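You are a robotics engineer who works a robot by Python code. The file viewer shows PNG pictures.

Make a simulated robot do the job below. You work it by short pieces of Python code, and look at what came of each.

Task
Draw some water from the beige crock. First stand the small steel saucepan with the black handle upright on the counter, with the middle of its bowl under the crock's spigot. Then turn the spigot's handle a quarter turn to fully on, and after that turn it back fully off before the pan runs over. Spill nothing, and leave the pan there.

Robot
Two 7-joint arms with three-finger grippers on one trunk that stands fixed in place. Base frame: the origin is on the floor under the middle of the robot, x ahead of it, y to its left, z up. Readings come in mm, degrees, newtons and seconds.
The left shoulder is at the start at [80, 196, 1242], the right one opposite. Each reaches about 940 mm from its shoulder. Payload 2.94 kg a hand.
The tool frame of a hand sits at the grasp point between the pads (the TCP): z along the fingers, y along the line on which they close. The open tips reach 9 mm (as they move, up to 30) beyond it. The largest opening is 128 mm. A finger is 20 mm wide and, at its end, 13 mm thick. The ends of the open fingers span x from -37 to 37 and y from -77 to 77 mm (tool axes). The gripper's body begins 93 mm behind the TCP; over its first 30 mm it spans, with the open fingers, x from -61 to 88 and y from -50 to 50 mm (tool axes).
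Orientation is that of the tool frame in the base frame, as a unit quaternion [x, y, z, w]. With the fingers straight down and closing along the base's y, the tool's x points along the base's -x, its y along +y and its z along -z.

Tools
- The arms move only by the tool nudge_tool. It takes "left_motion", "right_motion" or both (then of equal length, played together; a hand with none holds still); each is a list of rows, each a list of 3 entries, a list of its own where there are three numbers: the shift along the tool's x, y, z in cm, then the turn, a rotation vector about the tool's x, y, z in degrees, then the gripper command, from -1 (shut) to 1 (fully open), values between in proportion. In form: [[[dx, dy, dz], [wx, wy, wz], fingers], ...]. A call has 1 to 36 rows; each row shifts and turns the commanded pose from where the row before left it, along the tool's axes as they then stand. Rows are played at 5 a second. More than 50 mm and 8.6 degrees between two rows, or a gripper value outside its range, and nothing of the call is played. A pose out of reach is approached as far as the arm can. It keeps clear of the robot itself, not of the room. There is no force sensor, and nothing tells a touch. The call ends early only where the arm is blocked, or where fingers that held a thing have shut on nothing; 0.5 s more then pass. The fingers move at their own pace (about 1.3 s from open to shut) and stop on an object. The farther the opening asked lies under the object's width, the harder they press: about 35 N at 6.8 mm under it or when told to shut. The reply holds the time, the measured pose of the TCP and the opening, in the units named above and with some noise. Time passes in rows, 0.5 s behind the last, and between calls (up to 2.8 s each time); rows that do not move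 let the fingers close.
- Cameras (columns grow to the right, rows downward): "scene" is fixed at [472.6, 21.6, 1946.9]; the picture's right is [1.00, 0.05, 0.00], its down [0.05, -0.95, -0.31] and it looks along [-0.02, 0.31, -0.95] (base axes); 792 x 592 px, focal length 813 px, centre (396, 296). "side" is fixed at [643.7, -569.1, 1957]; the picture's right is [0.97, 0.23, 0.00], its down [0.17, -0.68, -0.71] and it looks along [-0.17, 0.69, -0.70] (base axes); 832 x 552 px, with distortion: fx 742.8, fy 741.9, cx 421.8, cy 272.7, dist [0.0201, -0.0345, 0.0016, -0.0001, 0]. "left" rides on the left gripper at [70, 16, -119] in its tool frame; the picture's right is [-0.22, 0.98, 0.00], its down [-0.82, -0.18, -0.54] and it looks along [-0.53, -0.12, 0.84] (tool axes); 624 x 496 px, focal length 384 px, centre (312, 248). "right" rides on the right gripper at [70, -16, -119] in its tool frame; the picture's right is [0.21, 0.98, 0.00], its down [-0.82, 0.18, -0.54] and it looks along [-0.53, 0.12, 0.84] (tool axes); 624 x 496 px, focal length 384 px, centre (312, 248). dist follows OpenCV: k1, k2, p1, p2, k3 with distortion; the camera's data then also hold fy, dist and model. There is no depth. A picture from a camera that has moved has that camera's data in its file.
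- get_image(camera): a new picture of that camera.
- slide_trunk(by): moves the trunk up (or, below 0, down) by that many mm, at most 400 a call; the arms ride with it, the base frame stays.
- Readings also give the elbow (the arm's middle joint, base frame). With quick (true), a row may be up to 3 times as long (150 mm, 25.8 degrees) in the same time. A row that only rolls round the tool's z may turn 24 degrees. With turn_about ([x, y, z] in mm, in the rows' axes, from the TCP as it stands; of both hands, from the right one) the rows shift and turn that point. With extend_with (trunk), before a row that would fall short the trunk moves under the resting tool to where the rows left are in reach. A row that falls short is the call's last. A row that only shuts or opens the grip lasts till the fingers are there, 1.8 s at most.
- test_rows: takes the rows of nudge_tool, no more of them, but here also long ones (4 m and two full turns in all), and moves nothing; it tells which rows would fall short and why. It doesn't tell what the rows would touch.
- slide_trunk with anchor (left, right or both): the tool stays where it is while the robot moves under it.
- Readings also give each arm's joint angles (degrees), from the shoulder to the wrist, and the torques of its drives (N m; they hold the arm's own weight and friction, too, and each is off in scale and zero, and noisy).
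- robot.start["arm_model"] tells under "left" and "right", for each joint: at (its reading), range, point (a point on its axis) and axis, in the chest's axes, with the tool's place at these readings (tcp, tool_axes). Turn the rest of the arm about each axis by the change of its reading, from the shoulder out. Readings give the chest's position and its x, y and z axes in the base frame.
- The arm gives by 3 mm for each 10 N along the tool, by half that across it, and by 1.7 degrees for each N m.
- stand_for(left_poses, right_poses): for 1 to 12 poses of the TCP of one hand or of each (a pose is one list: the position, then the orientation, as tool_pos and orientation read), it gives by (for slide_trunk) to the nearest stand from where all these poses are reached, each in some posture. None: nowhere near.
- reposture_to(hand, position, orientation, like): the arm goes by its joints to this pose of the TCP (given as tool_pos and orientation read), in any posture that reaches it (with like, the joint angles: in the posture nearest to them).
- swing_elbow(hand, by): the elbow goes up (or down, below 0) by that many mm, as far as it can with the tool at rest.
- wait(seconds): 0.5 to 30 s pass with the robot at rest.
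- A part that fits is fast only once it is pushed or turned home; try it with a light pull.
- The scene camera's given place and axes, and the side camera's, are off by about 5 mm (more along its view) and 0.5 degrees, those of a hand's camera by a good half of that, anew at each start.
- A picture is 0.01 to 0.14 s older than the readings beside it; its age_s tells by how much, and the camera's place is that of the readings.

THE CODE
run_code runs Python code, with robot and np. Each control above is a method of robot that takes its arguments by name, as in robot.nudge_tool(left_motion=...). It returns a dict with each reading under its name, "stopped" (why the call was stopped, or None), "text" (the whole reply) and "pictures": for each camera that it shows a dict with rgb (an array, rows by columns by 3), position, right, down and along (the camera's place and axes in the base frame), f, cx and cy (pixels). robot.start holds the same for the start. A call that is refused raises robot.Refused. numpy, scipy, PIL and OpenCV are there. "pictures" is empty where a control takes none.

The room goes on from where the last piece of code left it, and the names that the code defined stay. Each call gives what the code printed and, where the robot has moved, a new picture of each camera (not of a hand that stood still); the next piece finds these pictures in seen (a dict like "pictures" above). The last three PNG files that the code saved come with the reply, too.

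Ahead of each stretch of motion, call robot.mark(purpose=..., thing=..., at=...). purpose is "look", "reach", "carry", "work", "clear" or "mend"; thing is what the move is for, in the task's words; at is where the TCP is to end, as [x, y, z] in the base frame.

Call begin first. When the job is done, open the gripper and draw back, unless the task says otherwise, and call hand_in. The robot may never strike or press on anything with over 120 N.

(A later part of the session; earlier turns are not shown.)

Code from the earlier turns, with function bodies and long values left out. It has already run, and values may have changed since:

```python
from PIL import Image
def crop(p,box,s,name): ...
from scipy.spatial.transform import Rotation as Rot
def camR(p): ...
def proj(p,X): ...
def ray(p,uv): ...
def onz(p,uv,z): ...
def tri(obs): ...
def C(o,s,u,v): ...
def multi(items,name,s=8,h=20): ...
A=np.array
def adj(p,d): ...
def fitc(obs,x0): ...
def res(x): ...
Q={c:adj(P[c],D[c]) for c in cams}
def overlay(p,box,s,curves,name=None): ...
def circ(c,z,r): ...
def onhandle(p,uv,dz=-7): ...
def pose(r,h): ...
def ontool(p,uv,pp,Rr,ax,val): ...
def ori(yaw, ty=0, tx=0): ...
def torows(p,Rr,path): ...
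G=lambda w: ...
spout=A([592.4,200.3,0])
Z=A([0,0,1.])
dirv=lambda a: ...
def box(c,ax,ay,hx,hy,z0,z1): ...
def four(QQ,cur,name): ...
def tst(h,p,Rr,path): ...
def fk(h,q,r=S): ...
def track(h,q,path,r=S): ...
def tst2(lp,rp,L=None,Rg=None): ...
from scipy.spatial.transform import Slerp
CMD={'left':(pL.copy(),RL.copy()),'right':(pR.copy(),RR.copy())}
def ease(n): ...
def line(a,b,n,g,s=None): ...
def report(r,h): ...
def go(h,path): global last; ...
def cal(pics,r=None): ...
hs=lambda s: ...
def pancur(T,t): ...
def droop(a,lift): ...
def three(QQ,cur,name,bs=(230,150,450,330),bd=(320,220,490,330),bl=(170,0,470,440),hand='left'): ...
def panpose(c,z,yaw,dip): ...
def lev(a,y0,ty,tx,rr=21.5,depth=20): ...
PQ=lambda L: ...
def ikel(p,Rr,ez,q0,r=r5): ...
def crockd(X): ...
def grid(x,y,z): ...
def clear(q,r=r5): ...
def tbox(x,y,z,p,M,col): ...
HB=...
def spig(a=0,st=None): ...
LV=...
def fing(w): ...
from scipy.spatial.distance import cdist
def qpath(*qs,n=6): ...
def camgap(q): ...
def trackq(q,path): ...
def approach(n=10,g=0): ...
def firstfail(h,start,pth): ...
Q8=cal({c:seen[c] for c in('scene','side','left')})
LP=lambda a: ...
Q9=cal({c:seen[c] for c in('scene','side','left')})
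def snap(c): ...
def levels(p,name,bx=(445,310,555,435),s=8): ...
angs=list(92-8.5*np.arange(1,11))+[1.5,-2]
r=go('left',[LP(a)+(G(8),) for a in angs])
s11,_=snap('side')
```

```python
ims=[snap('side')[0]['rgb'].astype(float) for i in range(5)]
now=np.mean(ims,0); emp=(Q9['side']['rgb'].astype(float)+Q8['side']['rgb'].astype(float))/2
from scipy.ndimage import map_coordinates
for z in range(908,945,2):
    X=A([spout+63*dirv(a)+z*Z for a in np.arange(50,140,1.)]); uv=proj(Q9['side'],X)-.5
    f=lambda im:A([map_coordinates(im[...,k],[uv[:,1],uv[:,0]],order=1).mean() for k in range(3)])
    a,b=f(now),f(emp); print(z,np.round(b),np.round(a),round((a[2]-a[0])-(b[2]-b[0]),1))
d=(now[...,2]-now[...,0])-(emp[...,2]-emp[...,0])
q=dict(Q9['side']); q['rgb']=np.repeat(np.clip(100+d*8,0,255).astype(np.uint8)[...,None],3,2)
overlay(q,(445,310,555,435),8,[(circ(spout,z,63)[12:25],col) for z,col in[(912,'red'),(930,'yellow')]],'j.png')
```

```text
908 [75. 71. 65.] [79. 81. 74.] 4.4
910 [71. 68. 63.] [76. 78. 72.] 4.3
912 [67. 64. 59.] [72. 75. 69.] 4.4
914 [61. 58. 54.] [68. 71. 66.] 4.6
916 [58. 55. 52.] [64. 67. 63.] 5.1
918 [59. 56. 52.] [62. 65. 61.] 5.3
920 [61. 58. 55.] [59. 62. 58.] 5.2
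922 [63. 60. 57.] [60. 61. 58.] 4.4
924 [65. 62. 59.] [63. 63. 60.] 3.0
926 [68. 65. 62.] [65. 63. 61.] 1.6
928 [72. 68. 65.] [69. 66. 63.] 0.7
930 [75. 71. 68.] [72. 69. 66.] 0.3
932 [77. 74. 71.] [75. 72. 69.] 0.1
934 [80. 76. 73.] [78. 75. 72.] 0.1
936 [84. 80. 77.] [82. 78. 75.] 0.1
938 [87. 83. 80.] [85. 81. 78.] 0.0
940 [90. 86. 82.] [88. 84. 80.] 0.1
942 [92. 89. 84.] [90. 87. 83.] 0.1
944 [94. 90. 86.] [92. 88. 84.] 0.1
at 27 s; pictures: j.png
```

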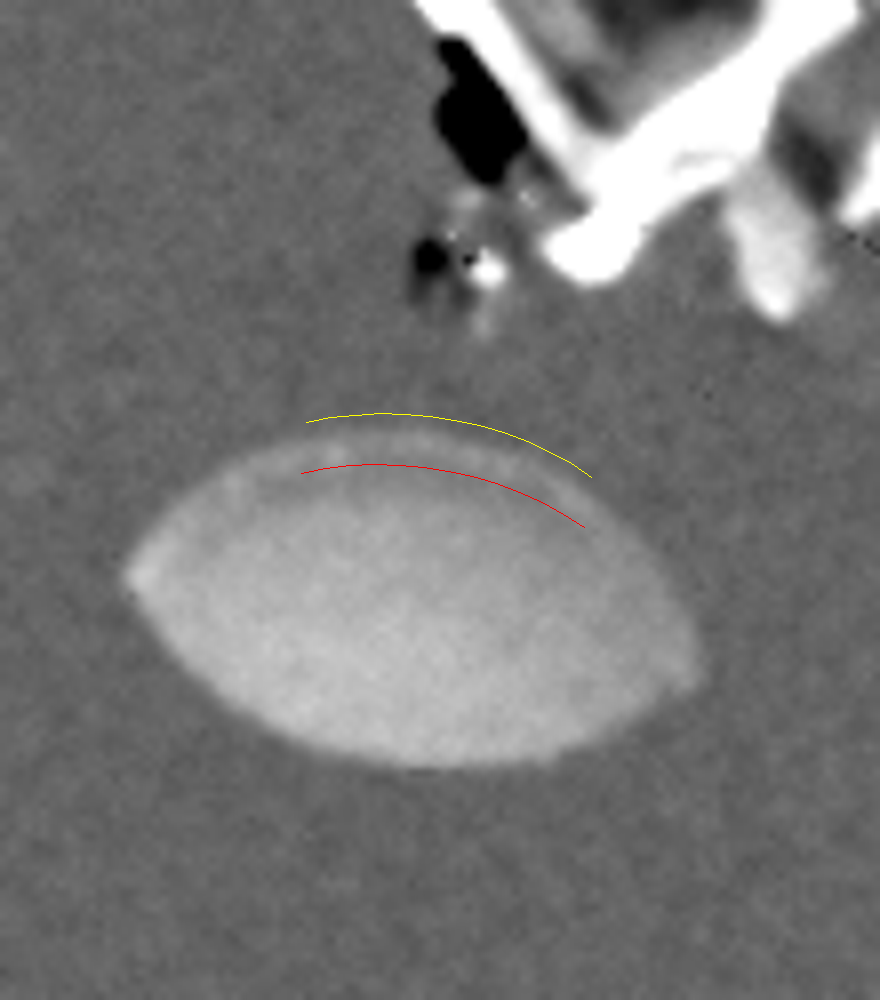

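```python
pC,RC=CMD['left']
endp=A([470,190,1185.]); Me=ori(170,0,0)
upp=pC-RC[:,2]*36
path=[(pC,RC,G(32))]+[(pC-RC[:,2]*d,RC,G(32)) for d in(7,20,35)]
sl=Slerp([0,1],Rot.from_matrix([RC,Me]))
ks=[.05,.15,.29,.45,.61,.76,.88,.96,1]
for k in ks:
    p=upp+(endp-upp)*k; p[2]=upp[2]+(endp[2]-upp[2])*k**.6
    path.append((p,sl(k).as_matrix(),G(32) if k<.4 else 1))
print([round(cdist(p+fing((g+1)*64)@M.T,LV).min()) for p,M,g in path])
print([round(crockd(p+np.vstack([HB,fing((g+1)*64+30)])@M.T).min()) for p,M,g in path])
t_=tst('left',pC,RC,path); print(t_)
if 'fall short' not in t_:
    robot.mark(purpose='clear',thing="the spigot's handle",at=endp.tolist())
    r=go('left',path)
```

```text
[10, 10, 11, 17, 23, 29, 38, 53, 60, 75, 91, 103, 109]
[11, 12, 15, 19, 24, 33, 43, 12, 34, 58, 78, 92, 100]
every row is in reach
t 30.9 stop None left [ 469.4  188.6 1184.2] err [-0.6 -1.4 -0.8] [ 0.1  -0.12  0.36] w 127.5 
 q [85.7, 71.7, -64.3, 111.5, 98.7, -92.9, 49.6] tau [22.41, 7.38, 10.22, -2.77, -0.09, -0.1, -0.11] elbow [271.8, 461.8, 1403.4] chest [-14.8, 0.2, 1339.1]
at 31 s; pictures: scene, left, side
```

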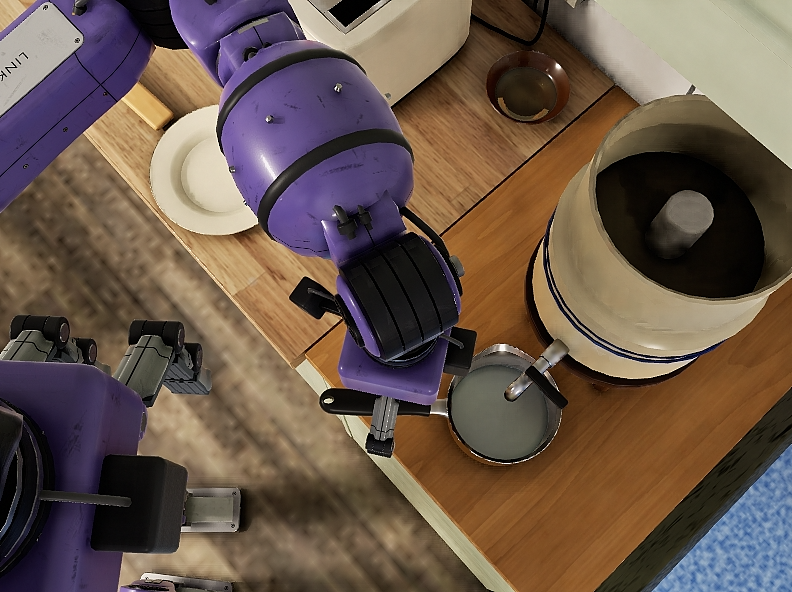

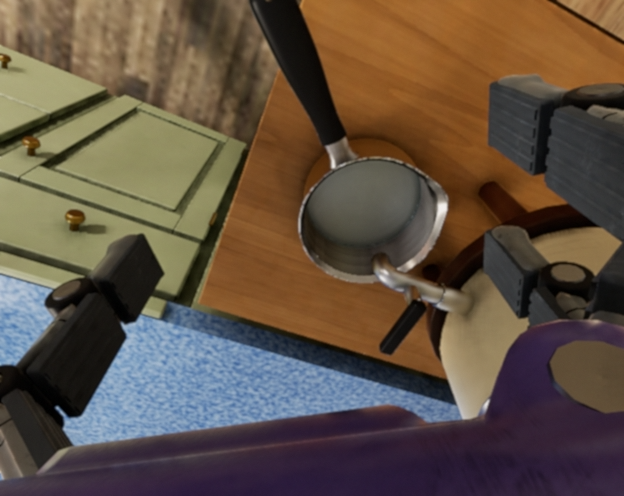

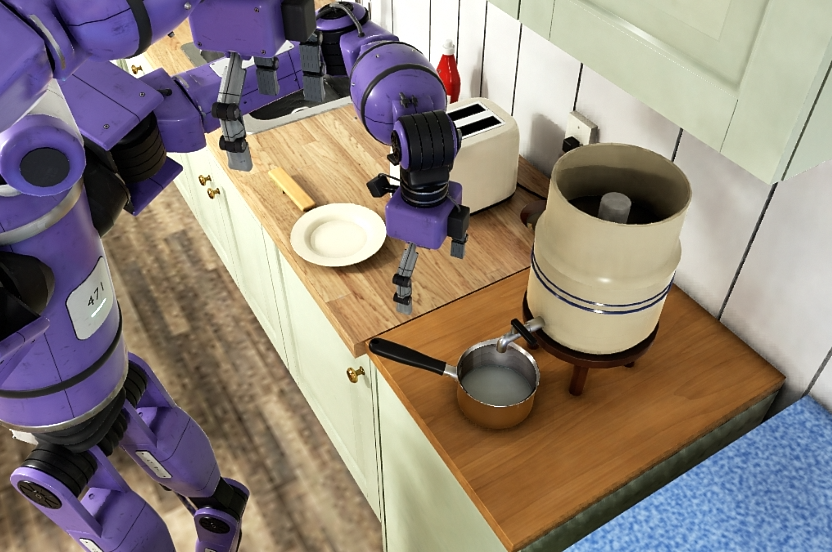

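```python
QF=cal({c:seen[c] for c in('scene','side')})
cur=spig(0,A([608.8,217.2,0]))[:1]
a=overlay(Q['scene'],(490,325,580,415),8,cur); b=overlay(QF['scene'],(490,325,580,415),8,cur)
c=overlay(QF['scene'],(435,330,579,474),5,[(circ(spout,980.5,68.6),'red')])
im=Image.new('RGB',(2160,720)); im.paste(a,(0,0)); im.paste(b,(720,0)); im.paste(c,(1440,0)); im.save('k.png')
now=np.mean([snap('side')[0]['rgb'].astype(float) for i in range(4)],0)
for z in range(918,934,2):
    X=A([spout+63*dirv(a)+z*Z for a in np.arange(50,140,1.)]); uv=proj(Q9['side'],X)-.5
    f=lambda im:A([map_coordinates(im[...,k],[uv[:,1],uv[:,0]],order=1).mean() for k in range(3)])
    a,b=f(now),f(emp); print(z,round((a[2]-a[0])-(b[2]-b[0]),1))
```

```text
918 5.5
920 5.4
922 4.6
924 3.3
926 2.0
928 1.0
930 0.4
932 0.2
at 31 s; pictures: none, as the robot has not moved
```

View /workdir/runs/start0/k.png

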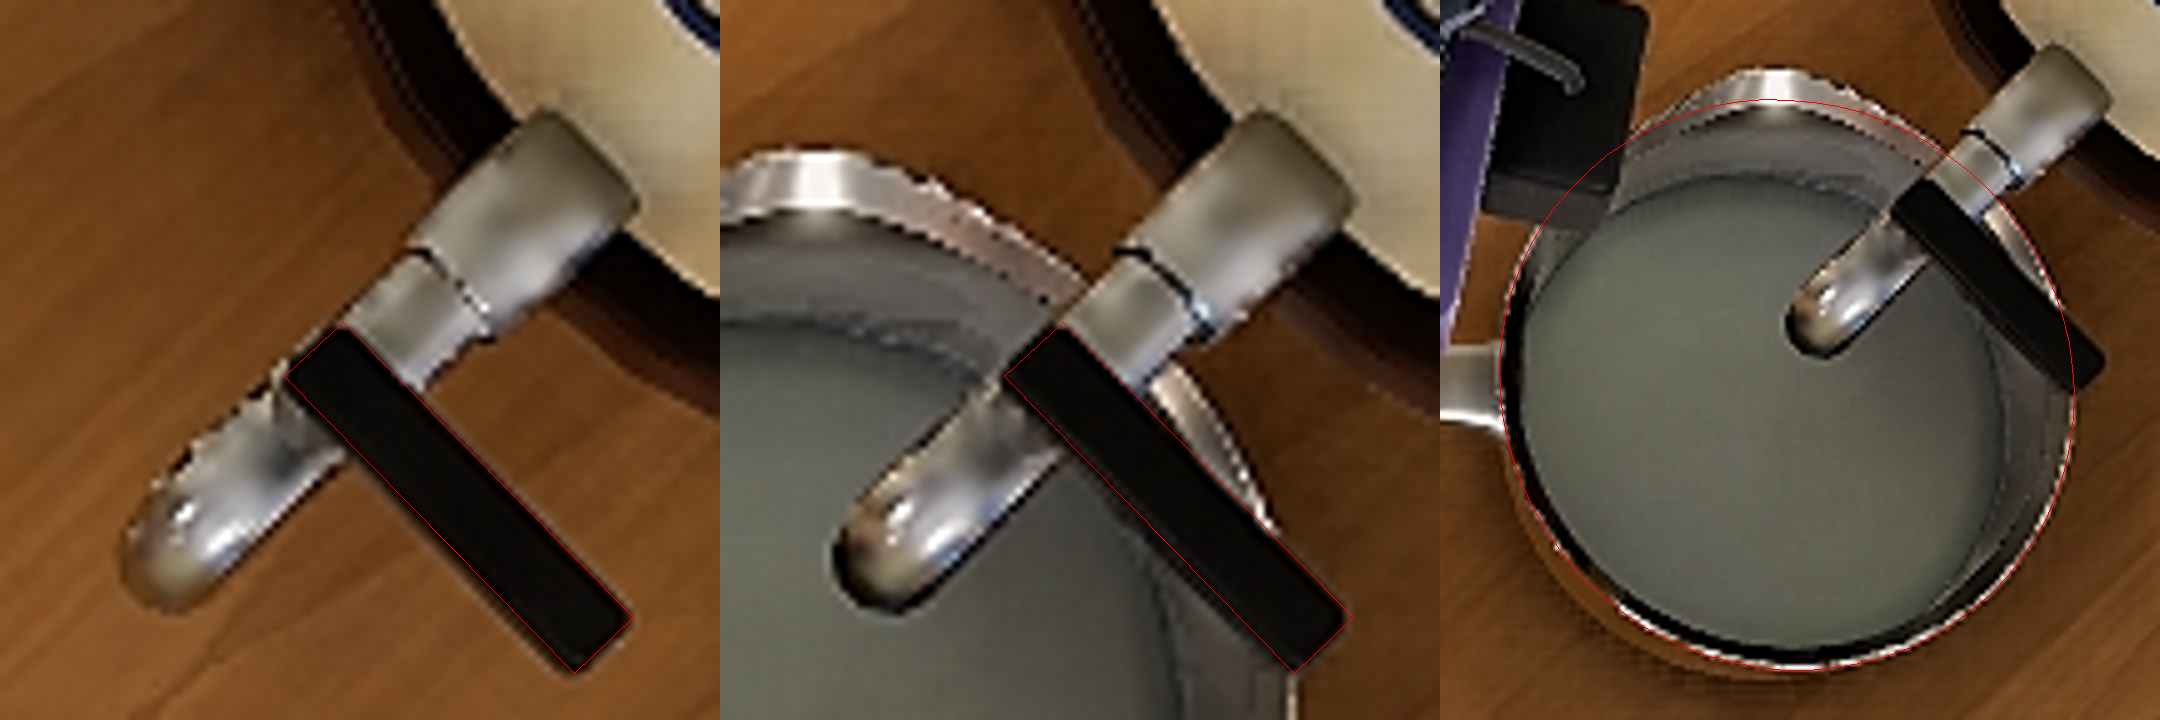

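Request:
hand_in()

```text
Handed in.
```

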